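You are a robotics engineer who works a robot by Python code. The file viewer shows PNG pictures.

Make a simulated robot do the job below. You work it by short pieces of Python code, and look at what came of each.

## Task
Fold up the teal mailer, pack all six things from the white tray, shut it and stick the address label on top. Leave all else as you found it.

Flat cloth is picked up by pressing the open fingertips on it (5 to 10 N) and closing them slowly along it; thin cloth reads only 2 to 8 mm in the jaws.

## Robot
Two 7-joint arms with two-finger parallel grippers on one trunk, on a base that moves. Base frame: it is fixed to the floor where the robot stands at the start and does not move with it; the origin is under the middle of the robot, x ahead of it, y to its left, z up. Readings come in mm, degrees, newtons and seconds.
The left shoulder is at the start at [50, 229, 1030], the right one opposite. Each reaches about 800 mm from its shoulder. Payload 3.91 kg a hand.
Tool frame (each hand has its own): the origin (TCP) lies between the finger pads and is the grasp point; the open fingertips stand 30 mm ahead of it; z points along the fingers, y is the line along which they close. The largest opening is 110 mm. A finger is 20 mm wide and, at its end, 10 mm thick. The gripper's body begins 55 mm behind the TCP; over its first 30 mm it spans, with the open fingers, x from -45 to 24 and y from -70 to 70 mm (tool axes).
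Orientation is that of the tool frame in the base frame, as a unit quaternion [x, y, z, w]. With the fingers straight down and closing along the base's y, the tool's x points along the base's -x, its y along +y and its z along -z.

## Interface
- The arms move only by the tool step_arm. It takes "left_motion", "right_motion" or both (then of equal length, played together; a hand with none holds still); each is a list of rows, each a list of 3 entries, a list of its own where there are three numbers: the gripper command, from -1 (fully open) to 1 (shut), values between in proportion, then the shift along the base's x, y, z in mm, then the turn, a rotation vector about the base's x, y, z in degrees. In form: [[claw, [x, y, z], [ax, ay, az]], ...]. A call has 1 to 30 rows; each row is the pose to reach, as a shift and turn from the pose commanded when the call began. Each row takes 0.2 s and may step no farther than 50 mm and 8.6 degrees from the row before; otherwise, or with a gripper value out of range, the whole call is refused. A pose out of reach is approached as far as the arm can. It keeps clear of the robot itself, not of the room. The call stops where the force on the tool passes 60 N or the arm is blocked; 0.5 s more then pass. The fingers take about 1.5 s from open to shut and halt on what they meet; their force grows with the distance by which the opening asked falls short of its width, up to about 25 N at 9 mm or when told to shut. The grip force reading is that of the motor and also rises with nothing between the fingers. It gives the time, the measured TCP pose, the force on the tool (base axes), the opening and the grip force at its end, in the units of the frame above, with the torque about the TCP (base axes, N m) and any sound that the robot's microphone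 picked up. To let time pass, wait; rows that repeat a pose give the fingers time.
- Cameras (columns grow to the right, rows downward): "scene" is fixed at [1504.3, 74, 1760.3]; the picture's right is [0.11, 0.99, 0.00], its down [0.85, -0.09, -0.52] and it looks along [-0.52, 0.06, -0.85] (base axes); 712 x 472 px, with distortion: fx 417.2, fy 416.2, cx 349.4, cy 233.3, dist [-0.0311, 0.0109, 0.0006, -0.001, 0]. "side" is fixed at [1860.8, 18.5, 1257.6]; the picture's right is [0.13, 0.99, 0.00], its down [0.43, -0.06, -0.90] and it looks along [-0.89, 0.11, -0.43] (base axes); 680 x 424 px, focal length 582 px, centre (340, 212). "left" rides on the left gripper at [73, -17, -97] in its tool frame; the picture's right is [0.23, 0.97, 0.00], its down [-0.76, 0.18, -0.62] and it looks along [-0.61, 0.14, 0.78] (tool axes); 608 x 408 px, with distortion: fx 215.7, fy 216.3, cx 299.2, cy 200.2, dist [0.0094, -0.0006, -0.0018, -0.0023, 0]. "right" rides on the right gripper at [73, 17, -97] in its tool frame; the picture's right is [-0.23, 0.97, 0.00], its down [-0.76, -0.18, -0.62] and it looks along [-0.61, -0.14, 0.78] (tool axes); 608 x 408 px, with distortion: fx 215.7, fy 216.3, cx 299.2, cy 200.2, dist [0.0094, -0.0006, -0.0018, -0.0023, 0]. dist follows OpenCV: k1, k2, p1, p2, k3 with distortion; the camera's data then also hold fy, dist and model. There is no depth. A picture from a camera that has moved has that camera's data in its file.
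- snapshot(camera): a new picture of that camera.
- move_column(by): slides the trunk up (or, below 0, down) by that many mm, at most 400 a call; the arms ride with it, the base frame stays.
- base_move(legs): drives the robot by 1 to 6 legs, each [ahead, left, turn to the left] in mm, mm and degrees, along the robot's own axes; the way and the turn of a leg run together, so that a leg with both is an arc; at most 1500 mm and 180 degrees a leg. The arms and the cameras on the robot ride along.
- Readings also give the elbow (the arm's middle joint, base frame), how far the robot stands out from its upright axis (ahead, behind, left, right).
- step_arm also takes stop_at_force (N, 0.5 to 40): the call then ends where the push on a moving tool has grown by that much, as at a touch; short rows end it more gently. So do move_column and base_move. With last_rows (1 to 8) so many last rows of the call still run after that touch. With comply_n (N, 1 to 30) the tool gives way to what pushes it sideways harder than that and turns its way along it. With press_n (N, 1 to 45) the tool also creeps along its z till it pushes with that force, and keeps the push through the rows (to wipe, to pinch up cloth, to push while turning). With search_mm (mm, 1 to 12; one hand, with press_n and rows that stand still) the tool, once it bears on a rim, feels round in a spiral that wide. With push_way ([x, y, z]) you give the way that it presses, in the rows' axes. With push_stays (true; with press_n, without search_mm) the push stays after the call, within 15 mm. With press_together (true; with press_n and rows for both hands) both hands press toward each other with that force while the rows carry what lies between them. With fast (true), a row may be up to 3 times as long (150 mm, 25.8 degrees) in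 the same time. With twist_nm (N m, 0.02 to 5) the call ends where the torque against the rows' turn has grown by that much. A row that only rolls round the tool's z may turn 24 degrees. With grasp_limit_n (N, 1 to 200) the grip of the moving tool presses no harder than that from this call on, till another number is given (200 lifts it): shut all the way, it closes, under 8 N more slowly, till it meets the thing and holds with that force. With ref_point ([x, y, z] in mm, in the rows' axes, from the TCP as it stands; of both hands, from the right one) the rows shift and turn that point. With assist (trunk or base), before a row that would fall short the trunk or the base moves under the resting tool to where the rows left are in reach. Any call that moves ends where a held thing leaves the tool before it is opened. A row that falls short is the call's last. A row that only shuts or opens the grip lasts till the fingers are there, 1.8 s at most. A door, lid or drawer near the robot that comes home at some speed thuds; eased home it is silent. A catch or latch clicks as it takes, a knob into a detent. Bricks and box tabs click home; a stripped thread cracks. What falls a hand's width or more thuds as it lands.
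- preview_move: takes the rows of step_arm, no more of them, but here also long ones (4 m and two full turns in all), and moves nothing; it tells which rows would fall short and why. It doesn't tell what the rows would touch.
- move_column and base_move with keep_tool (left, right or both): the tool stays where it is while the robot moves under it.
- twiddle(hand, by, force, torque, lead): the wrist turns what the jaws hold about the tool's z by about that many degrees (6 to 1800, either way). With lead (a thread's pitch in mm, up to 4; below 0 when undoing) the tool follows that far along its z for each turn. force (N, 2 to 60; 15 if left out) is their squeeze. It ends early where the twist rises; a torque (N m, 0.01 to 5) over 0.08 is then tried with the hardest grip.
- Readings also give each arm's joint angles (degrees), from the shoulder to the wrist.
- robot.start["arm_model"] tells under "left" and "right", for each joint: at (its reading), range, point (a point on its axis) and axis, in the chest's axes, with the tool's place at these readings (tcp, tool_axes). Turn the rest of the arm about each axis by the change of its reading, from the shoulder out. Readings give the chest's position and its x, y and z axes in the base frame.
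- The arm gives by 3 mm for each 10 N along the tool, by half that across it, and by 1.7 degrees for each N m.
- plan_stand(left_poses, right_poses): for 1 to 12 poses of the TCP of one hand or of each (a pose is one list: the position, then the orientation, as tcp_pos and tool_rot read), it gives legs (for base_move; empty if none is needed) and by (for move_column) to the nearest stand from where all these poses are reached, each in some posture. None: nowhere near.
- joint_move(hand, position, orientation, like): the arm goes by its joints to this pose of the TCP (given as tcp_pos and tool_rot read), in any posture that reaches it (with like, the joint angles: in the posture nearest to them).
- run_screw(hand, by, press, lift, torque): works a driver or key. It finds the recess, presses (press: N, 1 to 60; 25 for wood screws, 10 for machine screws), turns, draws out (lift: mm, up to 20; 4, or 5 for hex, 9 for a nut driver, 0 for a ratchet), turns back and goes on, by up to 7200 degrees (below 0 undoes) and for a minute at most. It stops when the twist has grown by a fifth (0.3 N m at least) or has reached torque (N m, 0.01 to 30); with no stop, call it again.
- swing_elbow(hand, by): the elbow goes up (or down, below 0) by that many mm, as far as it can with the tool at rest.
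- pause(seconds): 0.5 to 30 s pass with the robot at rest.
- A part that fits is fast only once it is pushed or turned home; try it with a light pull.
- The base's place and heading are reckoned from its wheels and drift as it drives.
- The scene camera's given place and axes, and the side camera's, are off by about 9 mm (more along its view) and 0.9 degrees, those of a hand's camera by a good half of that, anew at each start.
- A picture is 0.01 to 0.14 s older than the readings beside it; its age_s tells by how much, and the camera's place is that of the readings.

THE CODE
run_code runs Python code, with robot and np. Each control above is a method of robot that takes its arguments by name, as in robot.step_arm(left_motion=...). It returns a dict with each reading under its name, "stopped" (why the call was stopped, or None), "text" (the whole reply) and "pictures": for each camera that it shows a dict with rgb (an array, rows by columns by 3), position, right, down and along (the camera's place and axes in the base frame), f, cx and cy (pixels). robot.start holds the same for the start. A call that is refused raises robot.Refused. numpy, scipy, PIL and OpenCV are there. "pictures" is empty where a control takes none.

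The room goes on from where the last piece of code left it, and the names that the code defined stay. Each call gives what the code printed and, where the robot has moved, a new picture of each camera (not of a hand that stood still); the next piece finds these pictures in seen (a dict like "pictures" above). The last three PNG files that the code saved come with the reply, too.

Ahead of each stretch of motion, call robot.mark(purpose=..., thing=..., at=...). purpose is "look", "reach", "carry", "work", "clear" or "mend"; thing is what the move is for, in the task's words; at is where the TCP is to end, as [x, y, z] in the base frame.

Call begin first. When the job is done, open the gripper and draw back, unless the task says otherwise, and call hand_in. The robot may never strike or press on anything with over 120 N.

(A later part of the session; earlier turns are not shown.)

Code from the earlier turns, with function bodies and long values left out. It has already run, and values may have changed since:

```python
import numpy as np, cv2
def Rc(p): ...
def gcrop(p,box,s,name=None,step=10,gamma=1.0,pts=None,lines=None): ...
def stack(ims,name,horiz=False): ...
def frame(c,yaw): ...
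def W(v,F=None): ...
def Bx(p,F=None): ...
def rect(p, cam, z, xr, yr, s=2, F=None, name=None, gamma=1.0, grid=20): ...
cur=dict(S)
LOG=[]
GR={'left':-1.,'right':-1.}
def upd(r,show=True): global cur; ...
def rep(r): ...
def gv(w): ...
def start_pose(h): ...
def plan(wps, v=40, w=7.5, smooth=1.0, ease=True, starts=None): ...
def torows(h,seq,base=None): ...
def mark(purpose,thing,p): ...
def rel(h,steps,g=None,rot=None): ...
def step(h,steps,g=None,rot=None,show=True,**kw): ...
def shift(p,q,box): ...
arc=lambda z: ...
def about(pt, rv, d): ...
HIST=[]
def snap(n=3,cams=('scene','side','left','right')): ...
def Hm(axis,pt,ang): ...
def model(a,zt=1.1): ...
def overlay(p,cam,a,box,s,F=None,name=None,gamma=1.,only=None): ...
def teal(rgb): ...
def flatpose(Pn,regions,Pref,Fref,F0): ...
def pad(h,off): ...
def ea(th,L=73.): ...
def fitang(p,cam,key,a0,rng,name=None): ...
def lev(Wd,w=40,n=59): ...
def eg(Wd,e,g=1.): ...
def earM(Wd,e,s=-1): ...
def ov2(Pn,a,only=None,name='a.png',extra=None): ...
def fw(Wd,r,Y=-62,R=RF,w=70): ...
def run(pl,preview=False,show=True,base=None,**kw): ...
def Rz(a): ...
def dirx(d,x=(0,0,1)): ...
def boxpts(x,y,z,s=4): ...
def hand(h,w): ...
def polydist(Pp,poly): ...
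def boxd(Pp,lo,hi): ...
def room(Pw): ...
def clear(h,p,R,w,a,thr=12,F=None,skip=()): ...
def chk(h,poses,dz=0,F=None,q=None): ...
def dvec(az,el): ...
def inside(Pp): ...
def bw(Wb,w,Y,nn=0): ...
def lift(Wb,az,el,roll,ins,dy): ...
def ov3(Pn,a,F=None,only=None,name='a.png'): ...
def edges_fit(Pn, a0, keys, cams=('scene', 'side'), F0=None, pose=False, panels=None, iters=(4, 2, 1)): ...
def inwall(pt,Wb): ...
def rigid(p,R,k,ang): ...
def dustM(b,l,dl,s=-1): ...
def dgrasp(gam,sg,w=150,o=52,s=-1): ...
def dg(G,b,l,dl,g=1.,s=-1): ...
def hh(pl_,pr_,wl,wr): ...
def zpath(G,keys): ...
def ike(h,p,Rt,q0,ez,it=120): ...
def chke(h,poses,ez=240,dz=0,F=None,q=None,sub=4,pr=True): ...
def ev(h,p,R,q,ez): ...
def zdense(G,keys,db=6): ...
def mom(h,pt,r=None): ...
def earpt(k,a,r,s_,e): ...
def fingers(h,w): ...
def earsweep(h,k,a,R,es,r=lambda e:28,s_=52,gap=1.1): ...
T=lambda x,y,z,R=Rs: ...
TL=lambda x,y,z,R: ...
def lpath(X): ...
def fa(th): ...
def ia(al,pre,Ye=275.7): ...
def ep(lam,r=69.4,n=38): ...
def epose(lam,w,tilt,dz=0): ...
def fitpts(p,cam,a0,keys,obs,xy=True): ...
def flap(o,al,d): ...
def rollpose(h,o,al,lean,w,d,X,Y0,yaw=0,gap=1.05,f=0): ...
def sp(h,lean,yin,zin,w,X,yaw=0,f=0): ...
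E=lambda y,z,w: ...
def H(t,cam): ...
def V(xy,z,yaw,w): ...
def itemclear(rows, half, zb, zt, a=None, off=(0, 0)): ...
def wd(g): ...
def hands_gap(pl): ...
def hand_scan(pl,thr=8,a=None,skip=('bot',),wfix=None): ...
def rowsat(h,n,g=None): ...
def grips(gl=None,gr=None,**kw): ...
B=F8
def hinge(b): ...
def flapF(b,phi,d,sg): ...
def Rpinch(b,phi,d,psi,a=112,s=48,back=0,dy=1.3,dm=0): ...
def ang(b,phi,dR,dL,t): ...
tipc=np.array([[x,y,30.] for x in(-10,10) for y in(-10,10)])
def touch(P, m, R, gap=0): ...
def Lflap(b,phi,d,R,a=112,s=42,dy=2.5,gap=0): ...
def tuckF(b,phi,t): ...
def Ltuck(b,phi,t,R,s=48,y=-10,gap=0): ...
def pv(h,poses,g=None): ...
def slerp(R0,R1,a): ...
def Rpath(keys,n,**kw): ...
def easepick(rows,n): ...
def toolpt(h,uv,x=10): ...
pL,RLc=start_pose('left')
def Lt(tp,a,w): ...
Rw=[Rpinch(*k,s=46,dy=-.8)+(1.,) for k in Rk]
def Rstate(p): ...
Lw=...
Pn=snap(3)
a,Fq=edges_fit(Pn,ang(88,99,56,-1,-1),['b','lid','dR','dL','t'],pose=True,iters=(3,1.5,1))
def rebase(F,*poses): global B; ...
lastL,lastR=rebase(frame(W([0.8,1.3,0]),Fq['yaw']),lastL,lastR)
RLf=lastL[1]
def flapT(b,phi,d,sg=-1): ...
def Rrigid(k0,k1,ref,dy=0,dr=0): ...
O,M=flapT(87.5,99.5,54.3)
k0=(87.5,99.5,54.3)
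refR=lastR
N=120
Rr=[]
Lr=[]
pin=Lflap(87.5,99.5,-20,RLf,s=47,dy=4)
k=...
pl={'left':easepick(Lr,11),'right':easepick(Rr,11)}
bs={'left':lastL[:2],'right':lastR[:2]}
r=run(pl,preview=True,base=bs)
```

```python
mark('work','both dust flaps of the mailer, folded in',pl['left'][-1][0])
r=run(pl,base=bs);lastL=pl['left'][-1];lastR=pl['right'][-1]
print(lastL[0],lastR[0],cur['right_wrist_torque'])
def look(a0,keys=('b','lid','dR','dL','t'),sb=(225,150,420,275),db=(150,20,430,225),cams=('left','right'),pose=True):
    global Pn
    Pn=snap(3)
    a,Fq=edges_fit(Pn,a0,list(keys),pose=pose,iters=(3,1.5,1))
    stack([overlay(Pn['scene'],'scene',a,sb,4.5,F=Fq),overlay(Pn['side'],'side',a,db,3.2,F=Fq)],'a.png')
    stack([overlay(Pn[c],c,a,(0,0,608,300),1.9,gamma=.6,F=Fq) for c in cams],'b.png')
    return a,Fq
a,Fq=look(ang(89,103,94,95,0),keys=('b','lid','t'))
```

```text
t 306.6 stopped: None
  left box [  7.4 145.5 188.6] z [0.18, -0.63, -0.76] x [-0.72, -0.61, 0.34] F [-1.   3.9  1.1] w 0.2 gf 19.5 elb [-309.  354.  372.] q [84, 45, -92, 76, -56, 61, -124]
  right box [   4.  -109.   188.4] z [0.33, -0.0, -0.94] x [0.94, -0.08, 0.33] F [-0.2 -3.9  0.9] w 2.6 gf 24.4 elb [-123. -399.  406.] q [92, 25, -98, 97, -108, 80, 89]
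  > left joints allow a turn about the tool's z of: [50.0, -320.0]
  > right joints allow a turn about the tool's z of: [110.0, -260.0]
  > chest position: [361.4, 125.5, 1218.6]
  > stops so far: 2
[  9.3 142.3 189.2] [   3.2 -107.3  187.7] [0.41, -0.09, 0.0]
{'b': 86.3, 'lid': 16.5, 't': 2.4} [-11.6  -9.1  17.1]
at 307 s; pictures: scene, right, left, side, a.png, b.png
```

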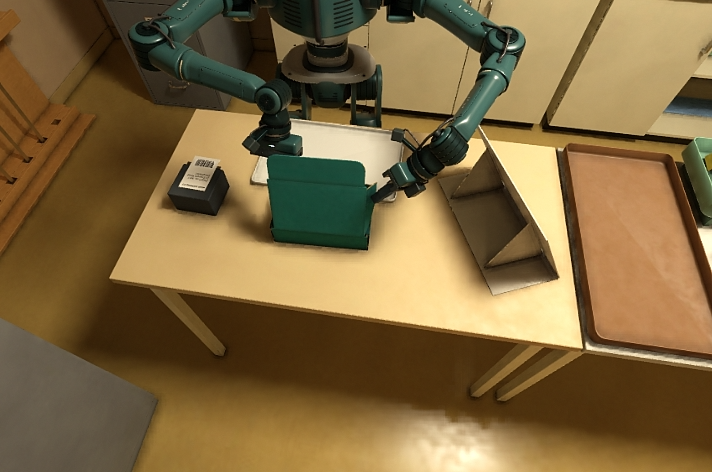

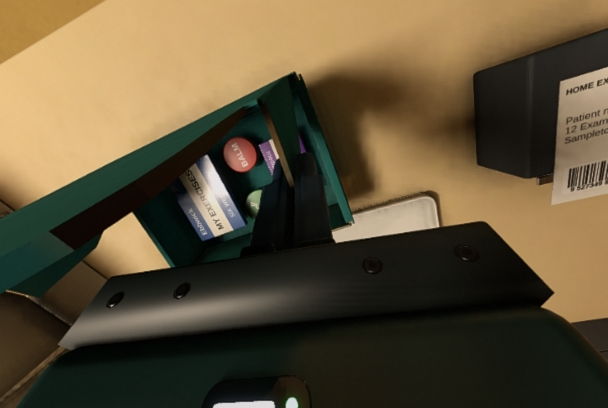

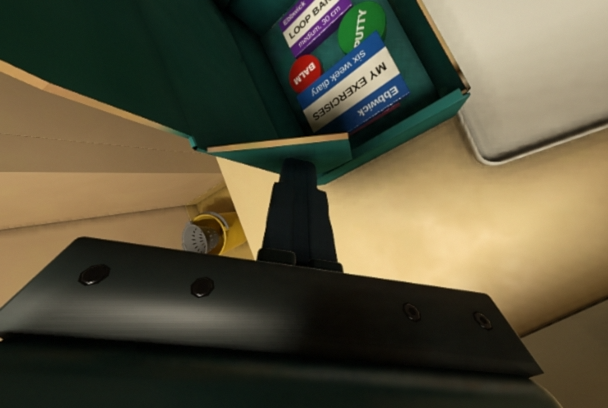

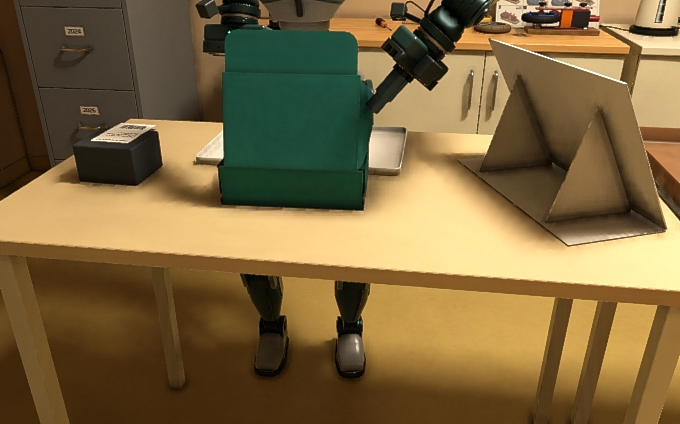

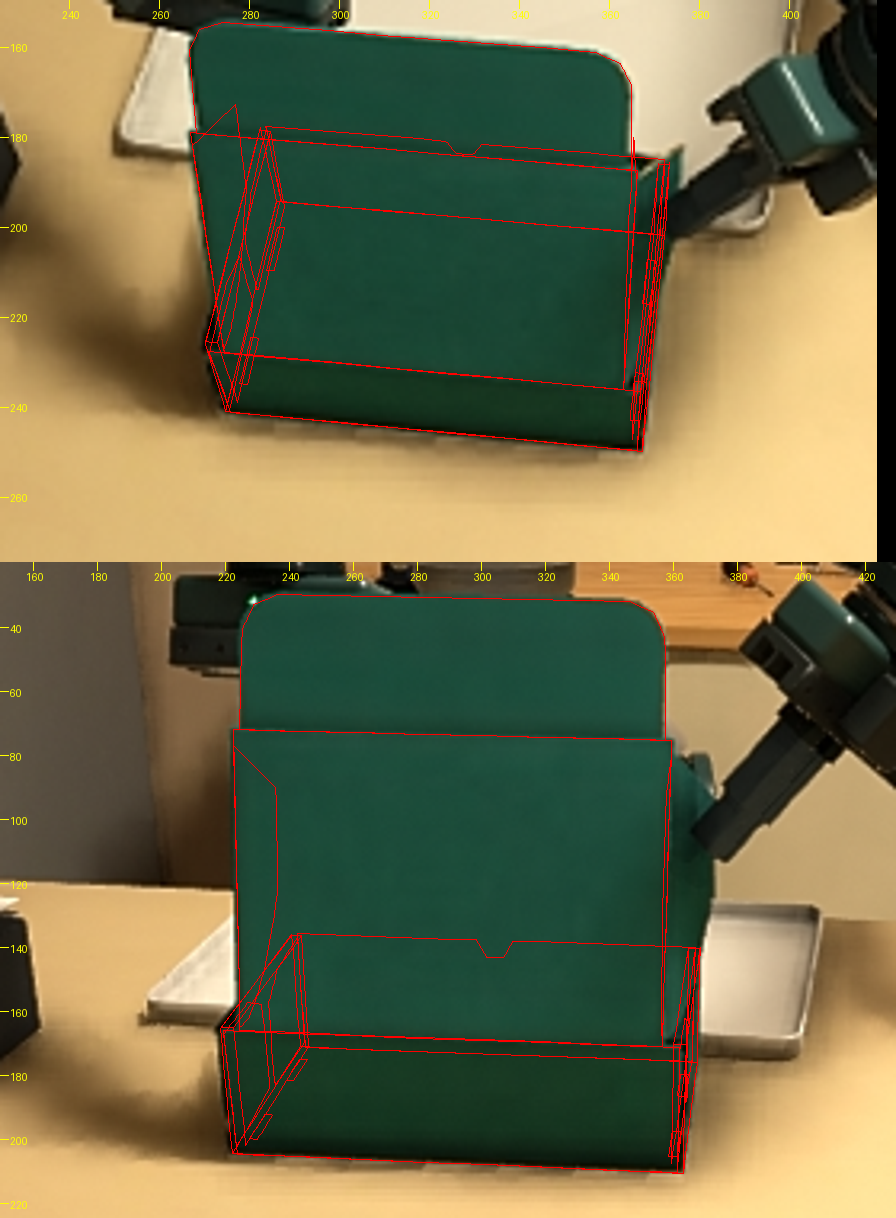

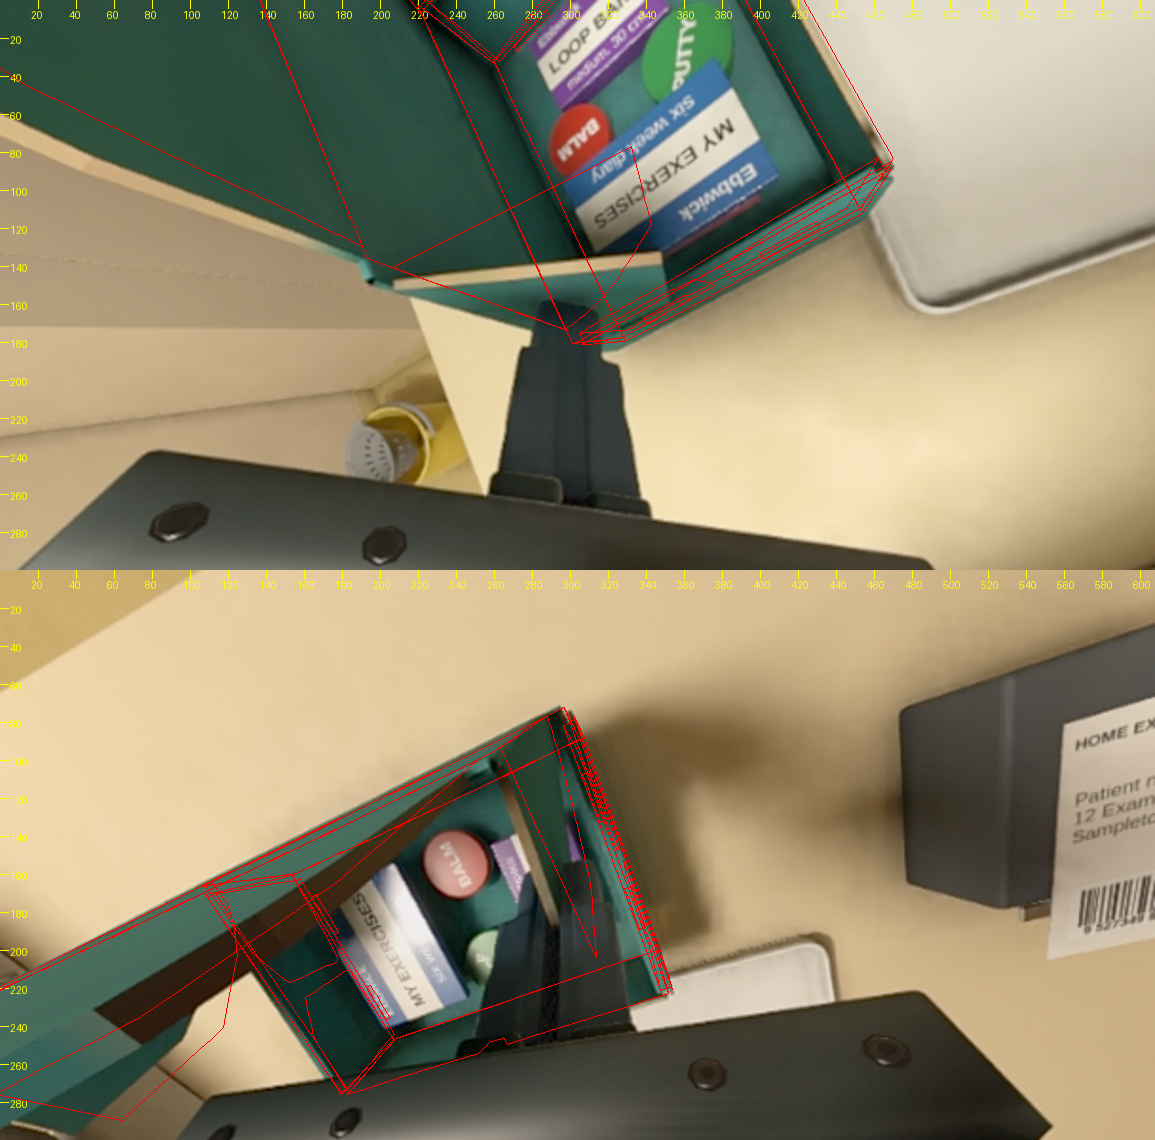

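```python
Bold=B
lastL,lastR=rebase(Fq,lastL,lastR);rep(LOG[-1]);print(lastL[0],lastR[0],B['yaw'])
a['dR']=99;a['dL']=72
fitpts(Pn['left'],'left',a,['dL','lid'],[('dL',5,(348,136)),('dL',6,(200,146.5)),('oL',1,(470,91))])
fitpts(Pn['right'],'right',a,['lid'],[('dR',6,(258,107)),('oR',1,(352,222.5)),('oR',2,(300,76))])
P0=HIST[0][1]['scene']
stack([rect(P0,'scene',18,(-380,-60),(-280,230),s=2,F=Bold),rect(Pn['scene'],'scene',18,(-380,-60),(-280,230),s=2,F=Bold)],'a.png')
```

```text
t 306.6 stopped: None
  left box [ 34.2 151.9 188.6] z [0.11, -0.65, -0.76] x [-0.77, -0.53, 0.34] F [-0.6  4.   1.1] w 0.2 gf 19.5 elb [-260.  391.  372.] q [84, 45, -92, 76, -56, 61, -124]
  right box [   5.6 -101.   188.4] z [0.33, -0.04, -0.94] x [0.93, -0.17, 0.33] F [-0.6 -3.8  0.9] w 2.6 gf 24.4 elb [-150. -377.  406.] q [92, 25, -98, 97, -108, 80, 89]
  > left joints allow a turn about the tool's z of: [50.0, -320.0]
  > right joints allow a turn about the tool's z of: [110.0, -260.0]
  > chest position: [361.4, 125.5, 1218.6]
  > stops so far: 2
[ 35.8 148.5 189.2] [  5.  -99.3 187.7] -12.56057003365208
{'dL': np.float64(69.6), 'lid': np.float64(15.3)} [-0.1  1.8] [-2.1  0.2  2.5  0.3  0.2 -1. ]
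{'lid': np.float64(17.8)} [-0.1  3.3] [ 1.2 -0.6 -1.4 -1.1 -1.7  1.9]
at 307 s; pictures: a.png
```

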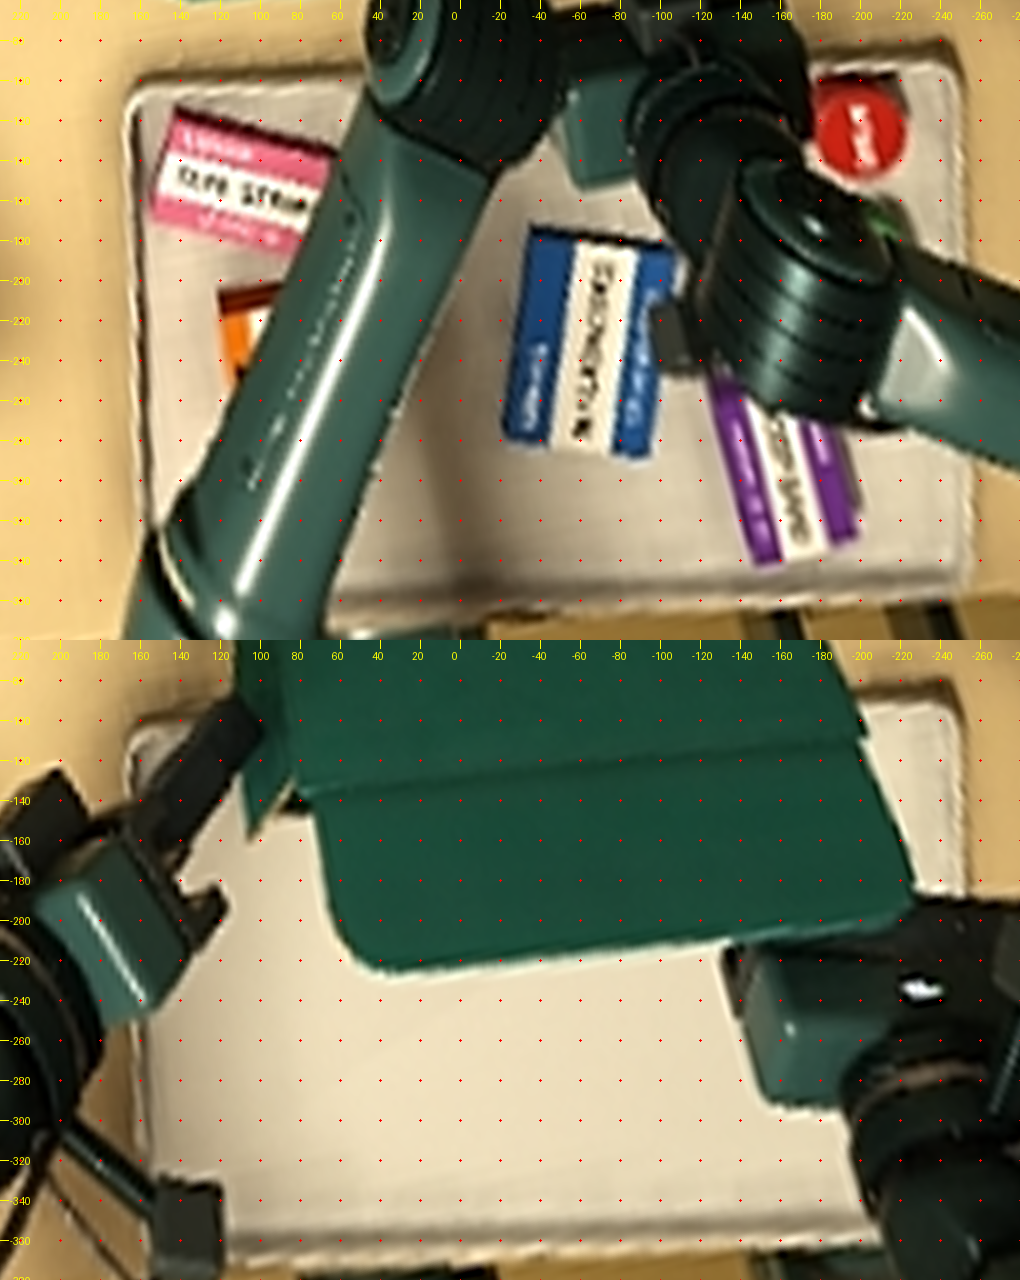

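```python
pm,Rm=start_pose('left');O,ua,sd,m=flapF(86.5,102.5,70,1)
c=tipc@Rm.T+pm-[0,2.5,0];print(np.c_[(c-O)@ua,(c-O)@sd,(c-O)@m].round(1))
k0=(86.8,102.6,99.7);refR=lastR;RLf=lastL[1]
i=np.argmax((c-O)@m);aL,sL=((c[i]-O)@ua,(c[i]-O)@sd)
offL=lastL[0]-Lflap(86.8,102.6,70,RLf,a=aL,s=sL,dy=2.5)[0];print(aL,sL,offL)
Rr=[];Lr=[]
for u in np.linspace(0,1,61)[1:]:
    k=(86.8,102.6+7*u*u,99.7-2*u);Rr.append(Rrigid(k0,k,refR))
    p,R=Lflap(k[0],k[1],70+27*u,RLf,a=aL,s=sL,dy=2.5);Lr.append((p+offL+[1.5*u,-1.5*u,0],R,1.))
pl={'left':easepick(Lr,4),'right':easepick(Rr,4)};print([p.round(1) for p,_,_ in pl['left']])
mark('work','left dust flap and lid of the mailer',pl['left'][-1][0])
r=run(pl,base={'left':lastL[:2],'right':lastR[:2]});lastL=pl['left'][-1];lastR=pl['right'][-1];k1=k
print(lastL[0],lastR[0],cur['right_wrist_torque'])
a,Fq=look(ang(86.8,109.6,97,95,0),keys=('b','lid','t'))
```

```text
[[ 97.1  16.1 -14.3]
 [ 88.9  33.6 -19.6]
 [107.2  25.2   0.4]
 [ 99.   42.7  -4.9]]
107.1646020828138 25.221501456378473 [ 1.4 -4.6  0.2]
[array([ 34.6, 146.1, 188.6]), array([ 30.6, 141.1, 186.5]), array([ 26. , 137.3, 183.7]), array([ 23.4, 135.5, 181.9])]
t 308.0 stopped: None
  left box [ 22.2 137.  182.3] z [0.11, -0.65, -0.76] x [-0.77, -0.53, 0.34] F [0.4 3.  1.7] w 0.2 gf 19.6 elb [-263.  391.  371.] q [83, 46, -93, 80, -57, 58, -122]
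  right box [ -10.3 -102.2  179.1] z [0.45, -0.03, -0.89] x [0.88, -0.14, 0.45] F [-0.3 -4.7  0.2] w 2.2 gf 25.3 elb [-153. -388.  403.] q [92, 26, -101, 105, -118, 79, 96]
  > left joints allow a turn about the tool's z of: [50.0, -320.0]
  > right joints allow a turn about the tool's z of: [110.0, -280.0]
  > chest position: [361.0, 125.8, 1218.2]
  > stops so far: 2
[ 23.4 135.5 181.9] [  -8.4 -101.1  177.4] [0.33, -0.05, -0.06]
{'b': 83.2, 'lid': 25.9, 't': 5.1} [-4.8 -0.5 -1.6]
at 308 s; pictures: scene, right, left, side, a.png, b.png
```

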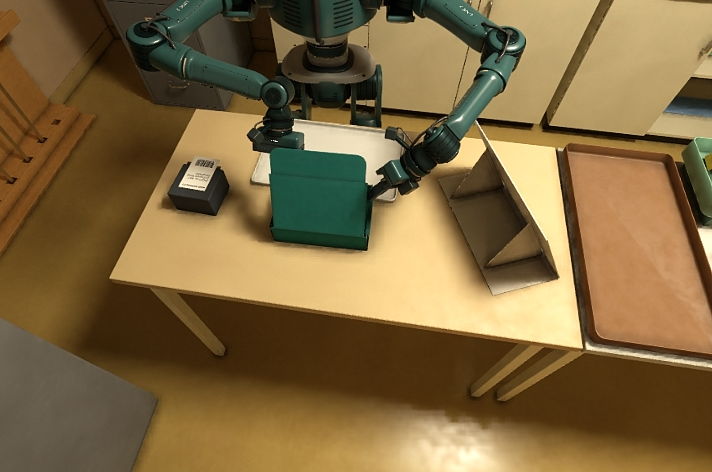

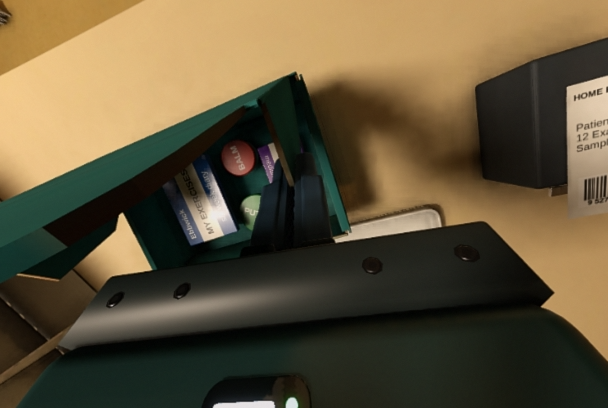

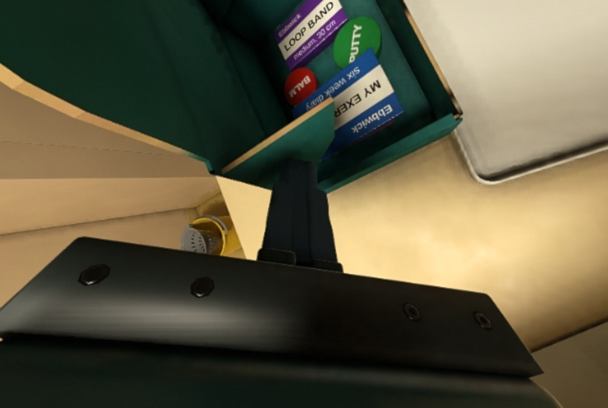

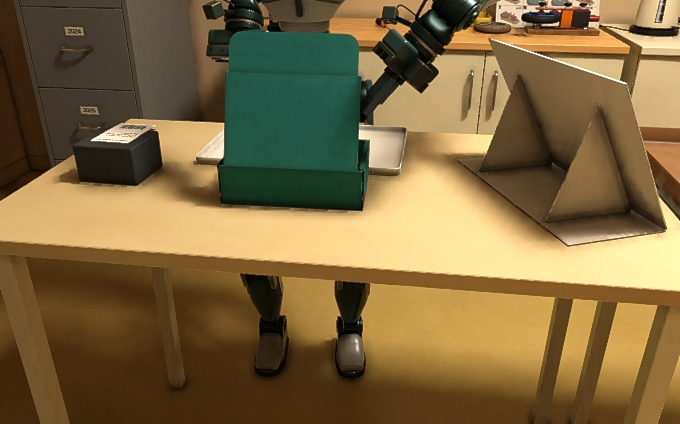

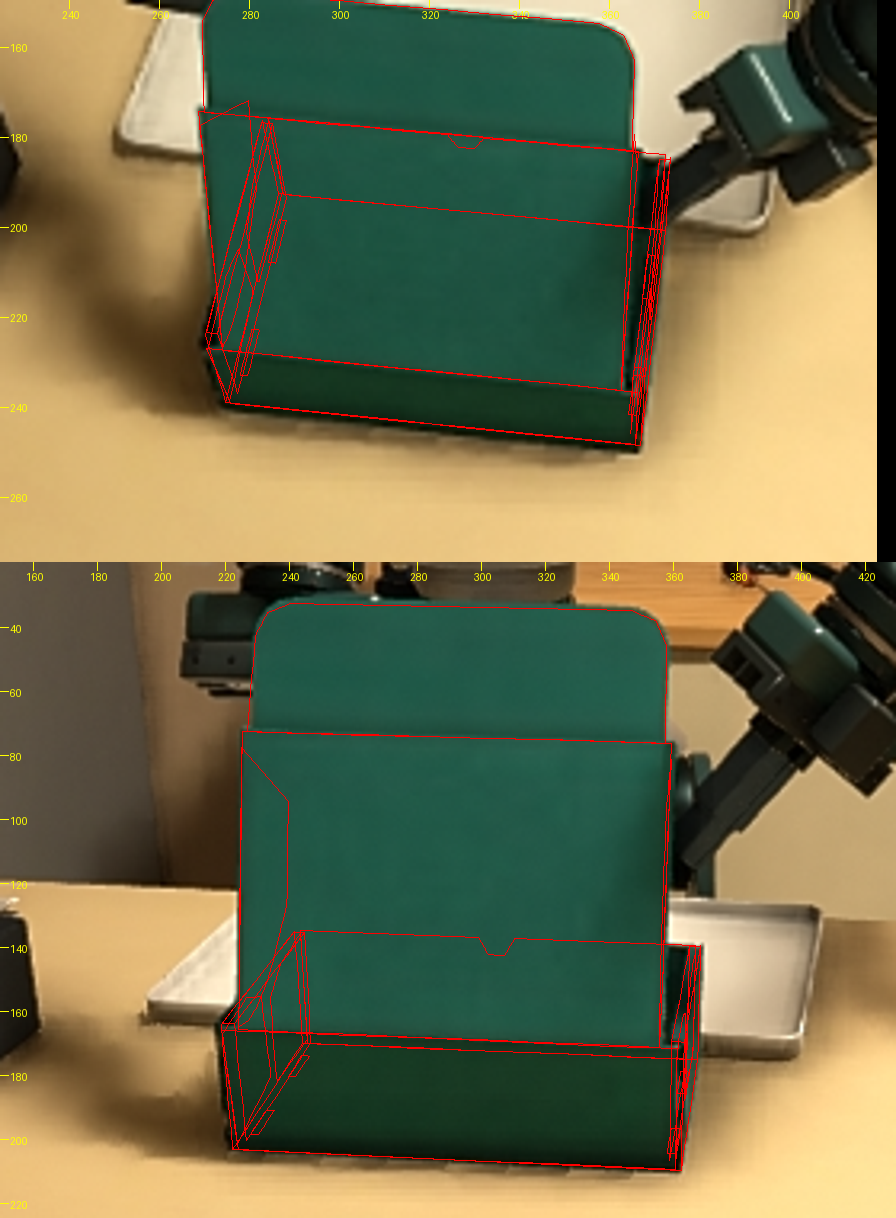

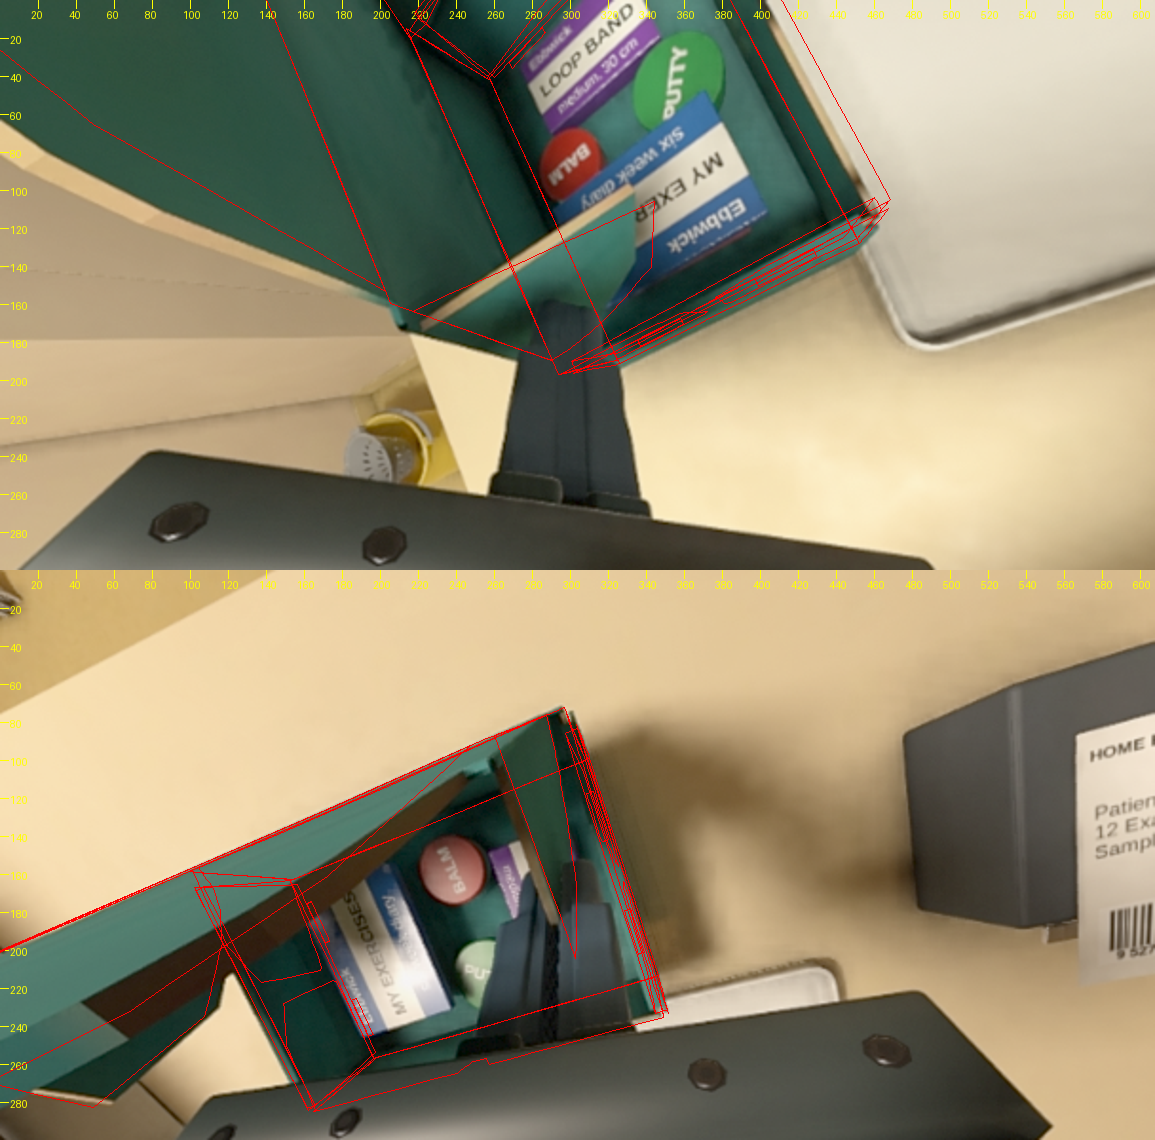

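```python
k0=k1;refR=lastR
offL=lastL[0]-Lflap(k0[0],k0[1],102,RLf,a=aL,s=sL,dy=2.5)[0]
Rr=[];Lr=[]
for u in np.linspace(0,1,81)[1:]:
    k=(86.8+1.0*u,k0[1]+(139-k0[1])*u,k0[2]-2*u);Rr.append(Rrigid(k0,k,refR,dr=0))
    p,R=Lflap(k[0],k[1],102-4*u,RLf,a=aL,s=sL,dy=2.5);Lr.append((p+offL,R,1.))
pl={'left':easepick(Lr,7),'right':easepick(Rr,7)}
bs={'left':lastL[:2],'right':lastR[:2]}
print(clear('left',pl['left'][-1][0]-[0,3,0],RLf,0,ang(87.8,139,96,98,2),thr=20),clear('right',*pl['right'][-1][:2],3,ang(87.8,139,96,98,2),thr=20,skip=('dR',)))
chke('left',pl['left'][-1:],ez=372)
r=run(pl,preview=True,base=bs)
if 'every row' in r['text']:
    mark('work','lid of the mailer, swung down with its dust flaps',pl['right'][-1][0])
    r=run(pl,base=bs);lastL=pl['left'][-1];lastR=pl['right'][-1];k1=k
    print(lastL[0],lastR[0],cur['right_wrist_torque'])
    a,Fq=look(ang(87.8,139,96,98,3),keys=('b','lid','t'),sb=(225,135,420,275),db=(150,40,430,225))
```

```text
[('fp', 'dL', 2.0), ('fm', 'lid', 8.6), ('fm', 'dL', 0.0)] [('fp', 'sR', 18.9), ('fp', 'iR', 19.9), ('cam', 't', 8.6)]
[-16, 137, 141] q [84, 50, -102, 89, -56, 48, -123]  err 0.0 reach 464 elbO [-374, 437, 372] {'stand': 84}
7 every row is in reach
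t 309.7 stopped: None
  left box [-16.5 138.9 141.2] z [0.11, -0.65, -0.76] x [-0.77, -0.53, 0.34] F [0.3 3.  0.9] w 0.2 gf 19.4 elb [-285.  409.  358.] q [79, 51, -95, 88, -60, 51, -121]
  right box [ -49.1 -104.   121.3] z [0.82, -0.03, -0.57] x [0.56, -0.11, 0.82] F [-0.1 -2.4 -0.8] w 2.2 gf 24.5 elb [-149. -365.  357.] q [84, 21, -119, 117, -162, 90, 125]
  > left joints allow a turn about the tool's z of: [50.0, -320.0]
  > right joints allow a turn about the tool's z of: [50.0, -330.0]
  > the trunk leant on something, up to 21 N
  > chest position: [361.7, 125.5, 1218.2]
  > stops so far: 2
[-15.8 137.3 140.7] [ -48.2 -102.8  119.7] [0.26, 0.11, 0.1]
{'b': 83.1, 'lid': 53.3, 't': 5.1} [-4.9  0.1 -4.1]
at 310 s; pictures: scene, right, left, side, a.png, b.png
```

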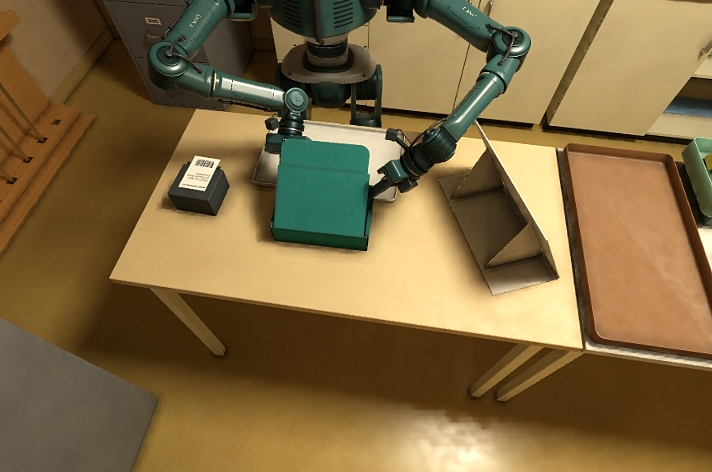

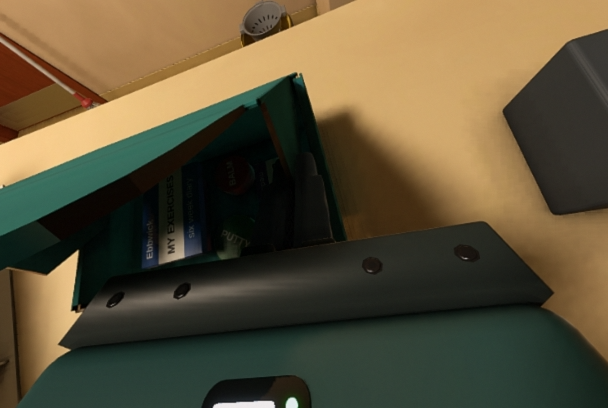

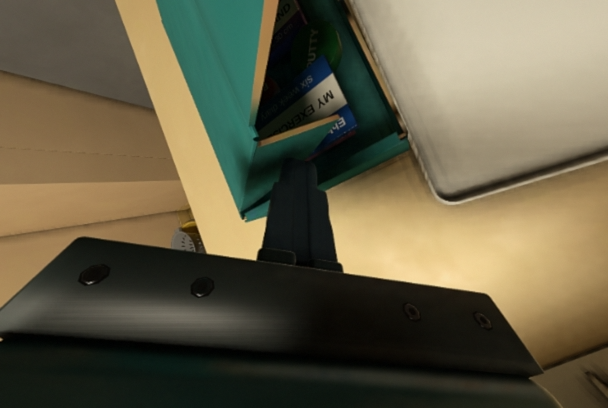

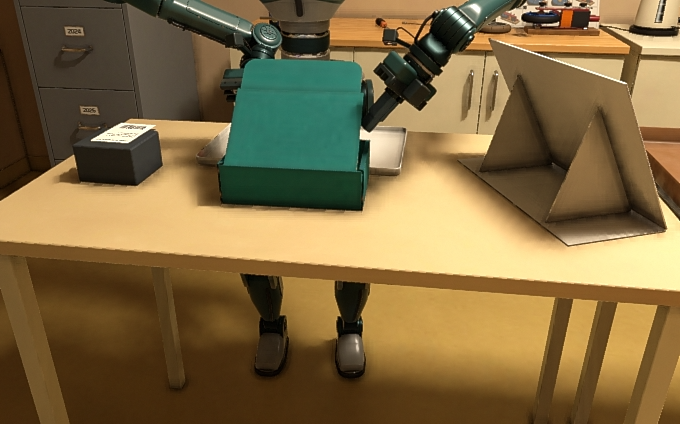

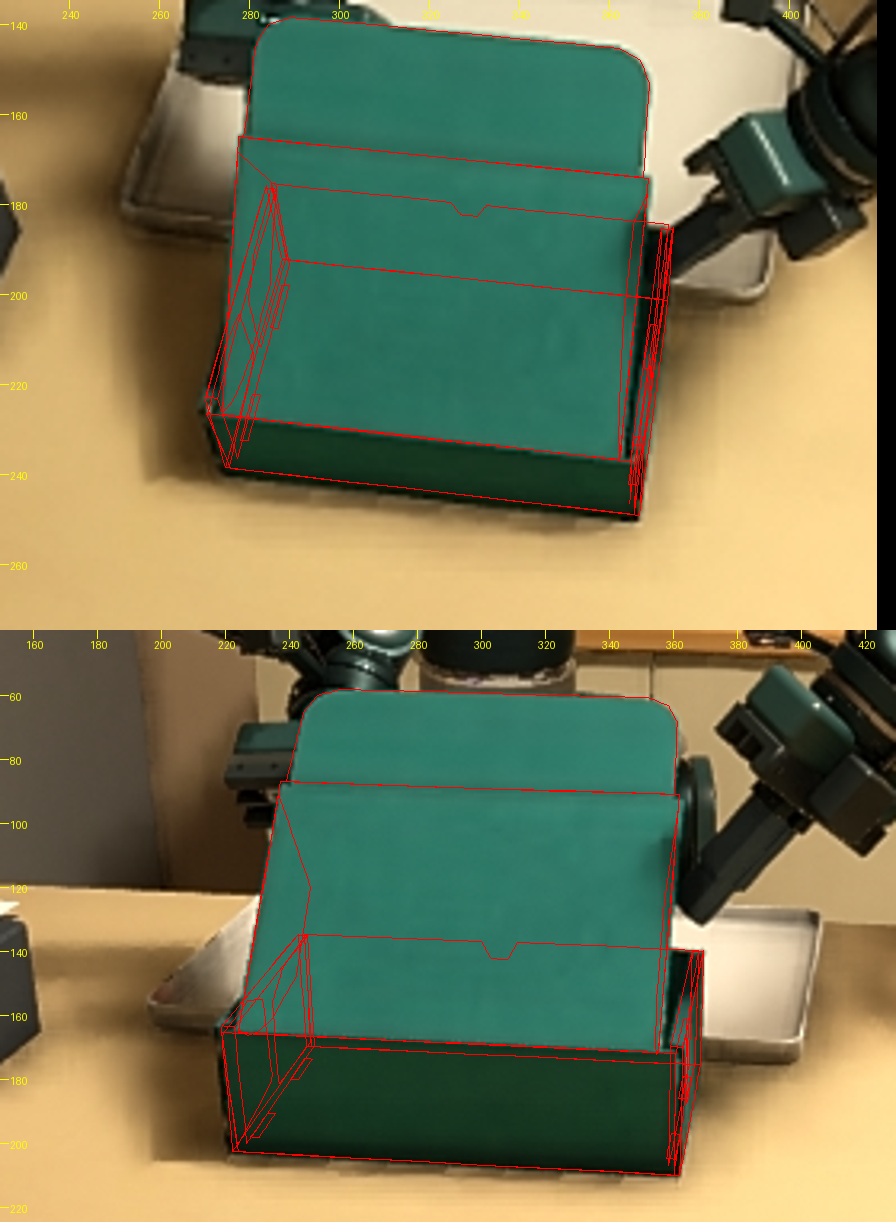

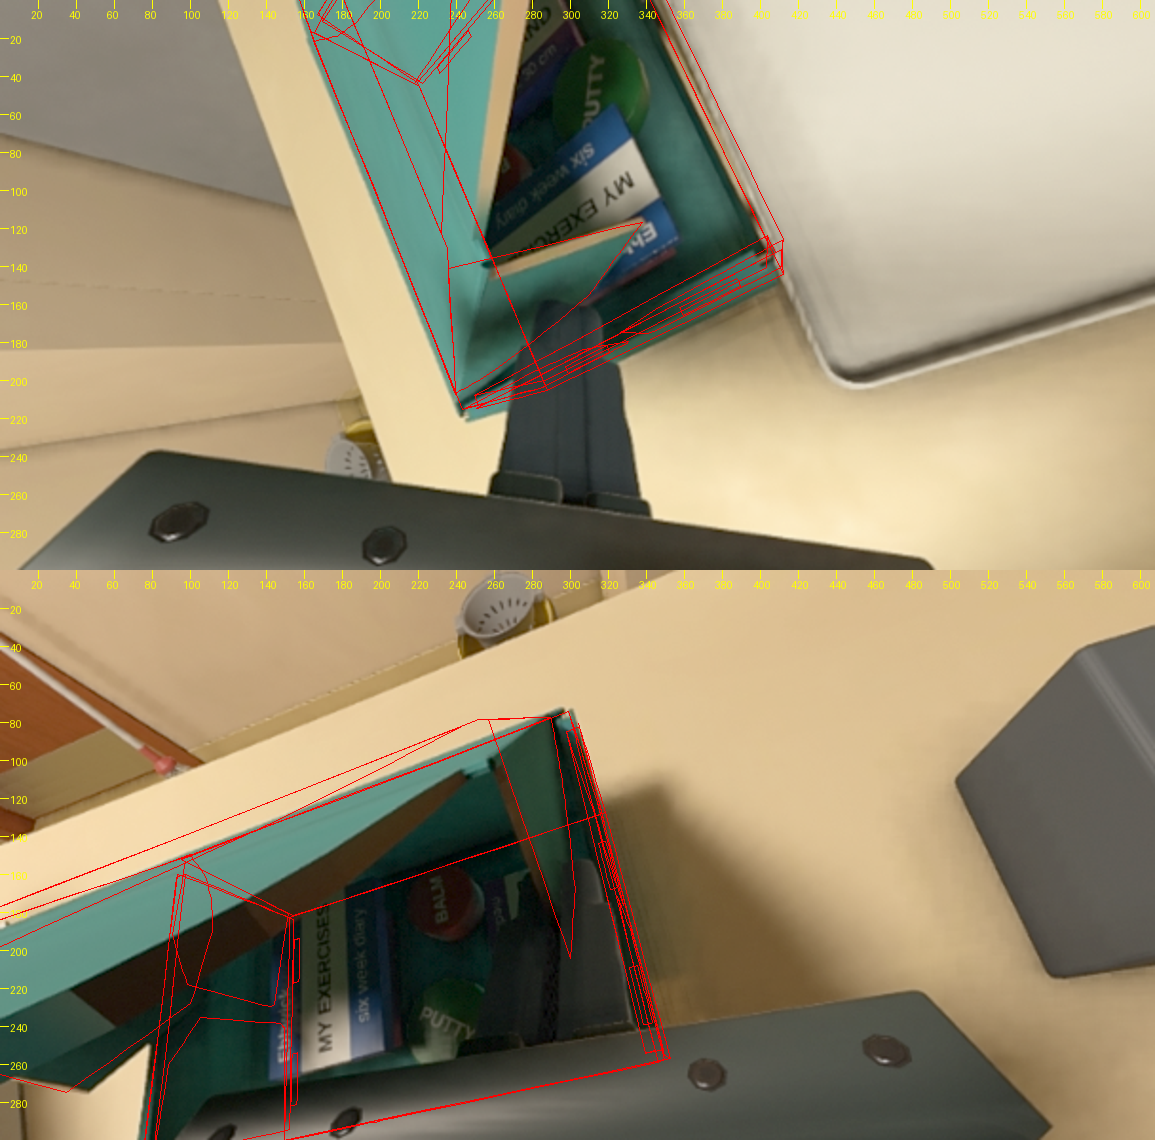

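```python
print([ (r.get('time'),l) for r in LOG for l in r['text'].split('\n') if 'leant' in l or 'scanner' in l])
print(LOG[-1]['text'])
print([(r.get('time'),r['chest position'][2]) for r in LOG[-45:] if 'chest position' in r])
pR=start_pose('right');pLs=start_pose('left')
for dz in (-25,-40):
    for ez in (390+dz,360+dz): print(dz,ez,end=' ');chke('right',[pR],ez=ez,dz=dz)
    chke('left',[pLs],ez=360+dz,dz=dz)
P1=HIST[-9][1]
stack([gcrop(P1['scene'],(170,60,460,200),3.5),gcrop(Pn['scene'],(170,60,460,200),3.5)],'a.png')
stack([gcrop(P1['side'],(180,40,460,400),2),gcrop(Pn['side'],(180,40,460,400),2)],'b.png',True)
print(HIST[-9][0]['time'])
```

```text
[(9.1, "stopped in leg 1: the robot was blocked (the scanner: something stands in the base's way); the commanded pose is now the measured one"), (255.4, "stopped: the arm was blocked (the scanner: something stands in the trunk's way); the commanded pose is now the measured one"), (309.7, 'the trunk leant on something, up to 21 N')]
time: 309.7
left_tcp_pos: [889.1, 213.9, 961.2]
left_tool_rot: [-0.232, 0.908, -0.334, -0.103]
left_force: [1.0, 2.9, 0.9]
left_wrist_torque: [-0.01, -0.01, 0.05]
left_grip_width: 0.2
left_gripper_force: 19.4
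left_joint angles: [78.8, 50.6, -94.8, 88.3, -60.1, 51.4, -121.0]
left_elbow: [685.9, 536.1, 1178.0]
right_tcp_pos: [804.4, -16.1, 941.3]
right_tool_rot: [0.872, -0.152, 0.464, 0.041]
right_force: [-0.6, -2.3, -0.8]
right_wrist_torque: [0.26, 0.11, 0.1]
right_grip_width: 2.2
right_gripper_force: 24.5
right_joint angles: [83.7, 21.3, -118.7, 117.4, -162.3, 90.5, 124.9]
right_elbow: [649.7, -249.0, 1176.6]
left joints allow a turn about the tool's z of: [50.0, -320.0]
right joints allow a turn about the tool's z of: [50.0, -330.0]
the trunk leant on something, up to 21 N
trunk travel left (down, up): [-438.0, 65.0]
robot x, y, heading: [362.3, 126.0, -8.4]
stands out: [558.0, 295.0, 520.0, 391.0]
chest position: [361.7, 125.5, 1218.2]
chest axes: [[0.9888, -0.1491, -0.0002], [0.1491, 0.9888, 0.0002], [0.0001, -0.0002, 1.0]]
stops so far: 2
[(212.3, 1128.4), (215.1, 1128.4), (215.8, 1128.4), (219.6, 1128.7), (220.8, 1128.6), (222.2, 1128.7), (226.5, 1129.0), (227.7, 1129.5), (229.6, 1125.2), (231.2, 1125.2), (232.3, 1125.2), (233.3, 1125.2), (236.2, 1125.2), (239.4, 1121.6), (243.3, 1123.9), (247.6, 1119.2), (250.3, 1118.2), (252.6, 1119.4), (255.4, 1210.1), (258.9, 1210.4), (260.5, 1212.2), (261.8, 1212.2), (264.8, 1212.0), (266.1, 1212.0), (270.2, 1213.8), (271.6, 1213.8), (275.1, 1212.3), (276.5, 1212.3), (280.6, 1211.0), (281.9, 1211.0), (283.4, 1211.0), (287.1, 1216.0), (288.2, 1215.9), (291.5, 1217.5), (292.9, 1217.4), (294.0, 1217.6), (295.4, 1217.5), (296.8, 1217.5), (298.7, 1217.7), (299.4, 1217.7), (303.0, 1218.1), (304.1, 1218.1), (306.6, 1218.6), (308.0, 1218.2), (309.7, 1218.2)]
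-25 365 [-49, -104, 121] q [90, 21, -120, 120, -157, 90, 127]  err 0.0 reach 339 elbO [-263, -336, 365] {}
-25 335 [-49, -104, 121] q [84, 23, -114, 120, -161, 93, 121]  err 0.0 reach 339 elbO [-270, -351, 335] {}
[-16, 139, 141] q [79, 52, -91, 90, -62, 55, -118]  err 0.0 reach 459 elbO [-382, 442, 335] {'stand': 65}
-40 350 [-49, -104, 121] q [90, 22, -117, 122, -156, 92, 124]  err 0.0 reach 332 elbO [-265, -344, 350] {}
-40 320 [-49, -104, 121] q [84, 25, -111, 122, -160, 94, 118]  err 0.0 reach 332 elbO [-272, -357, 320] {}
[-16, 139, 141] q [79, 52, -88, 91, -63, 57, -116]  err 0.0 reach 456 elbO [-384, 443, 320] {'stand': 58}
288.2
at 310 s; pictures: a.png, b.png
```

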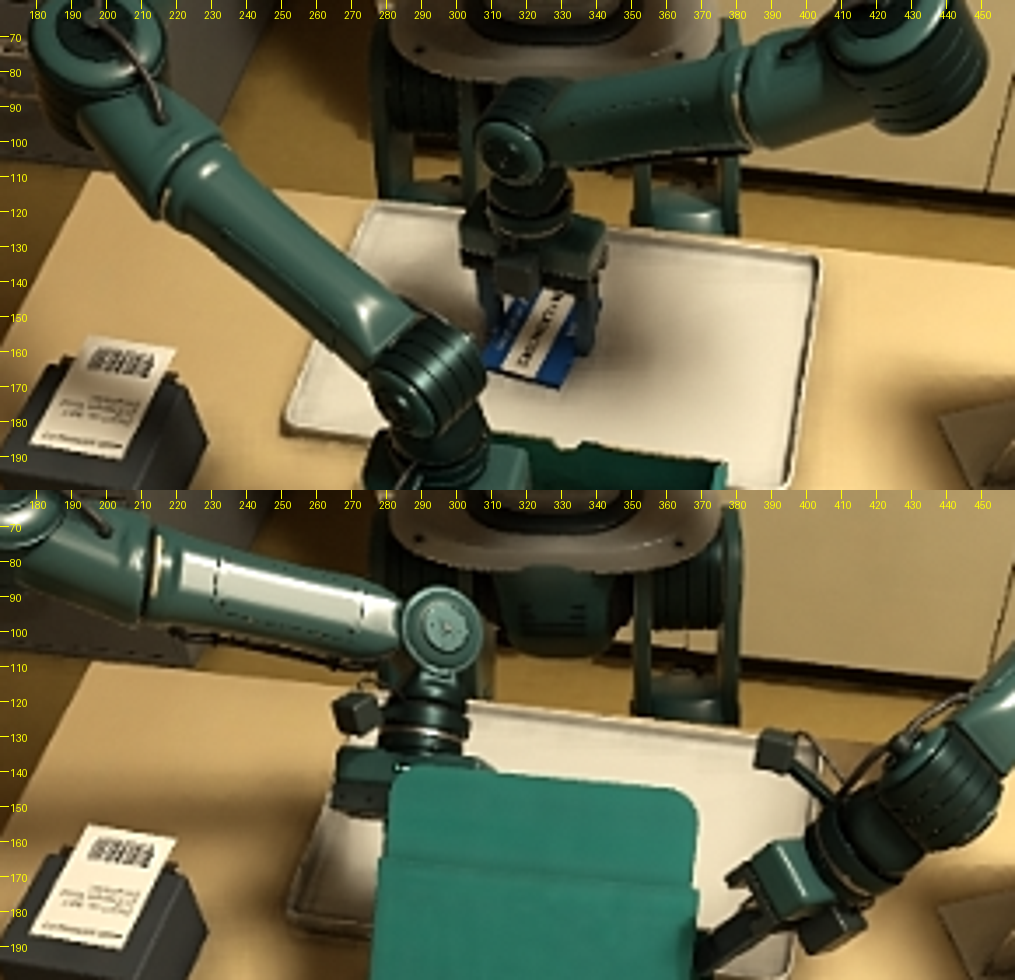

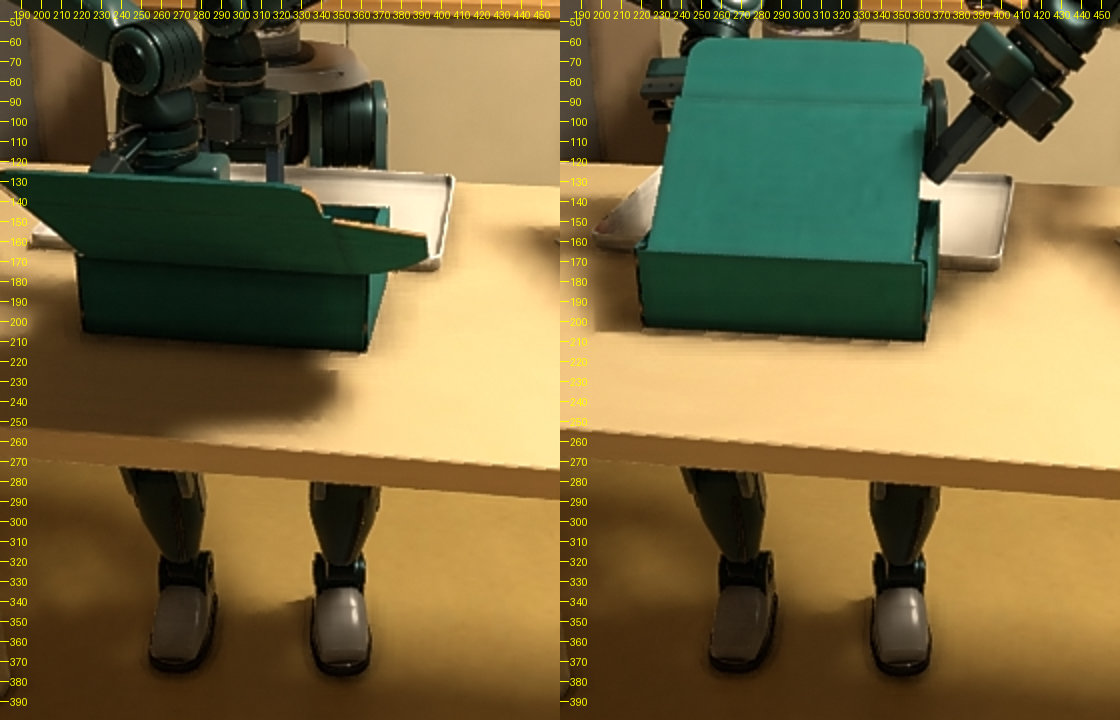

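```python
mark('mend','trunk, lowered off what it touched',lastR[0])
r=upd(robot.move_column(by=-20,keep_tool='both'))
print(cur['right_wrist_torque'])
Pn=snap(3)
a=ang(87.8,139,96,98,3)
stack([overlay(Pn[c],c,a,(0,0,608,300),1.9,gamma=.6) for c in ('left','right')],'b.png')
stack([overlay(Pn['scene'],'scene',a,(225,130,420,275),4.5),overlay(Pn['side'],'side',a,(150,40,430,225),3.2)],'a.png')
```

```text
t 310.8 stopped: None
  left box [-16.7 139.1 141.5] z [0.11, -0.64, -0.76] x [-0.78, -0.53, 0.34] F [1.5 2.9 1.2] w 0.2 gf 19.7 elb [-287.  412.  348.] q [82, 51, -96, 90, -59, 52, -120]
  right box [ -49.2 -102.2  121.7] z [0.82, -0.03, -0.57] x [0.56, -0.1, 0.82] F [-1.5 -2.6 -1.1] w 2.2 gf 25.6 elb [-150. -367.  351.] q [87, 22, -117, 120, -159, 91, 124]
  > the trunk leant on something, up to 13 N
  > chest position: [360.3, 126.2, 1198.0]
  > stops so far: 2
[0.22, 0.22, 0.11]
at 311 s; pictures: scene, side, b.png, a.png
```

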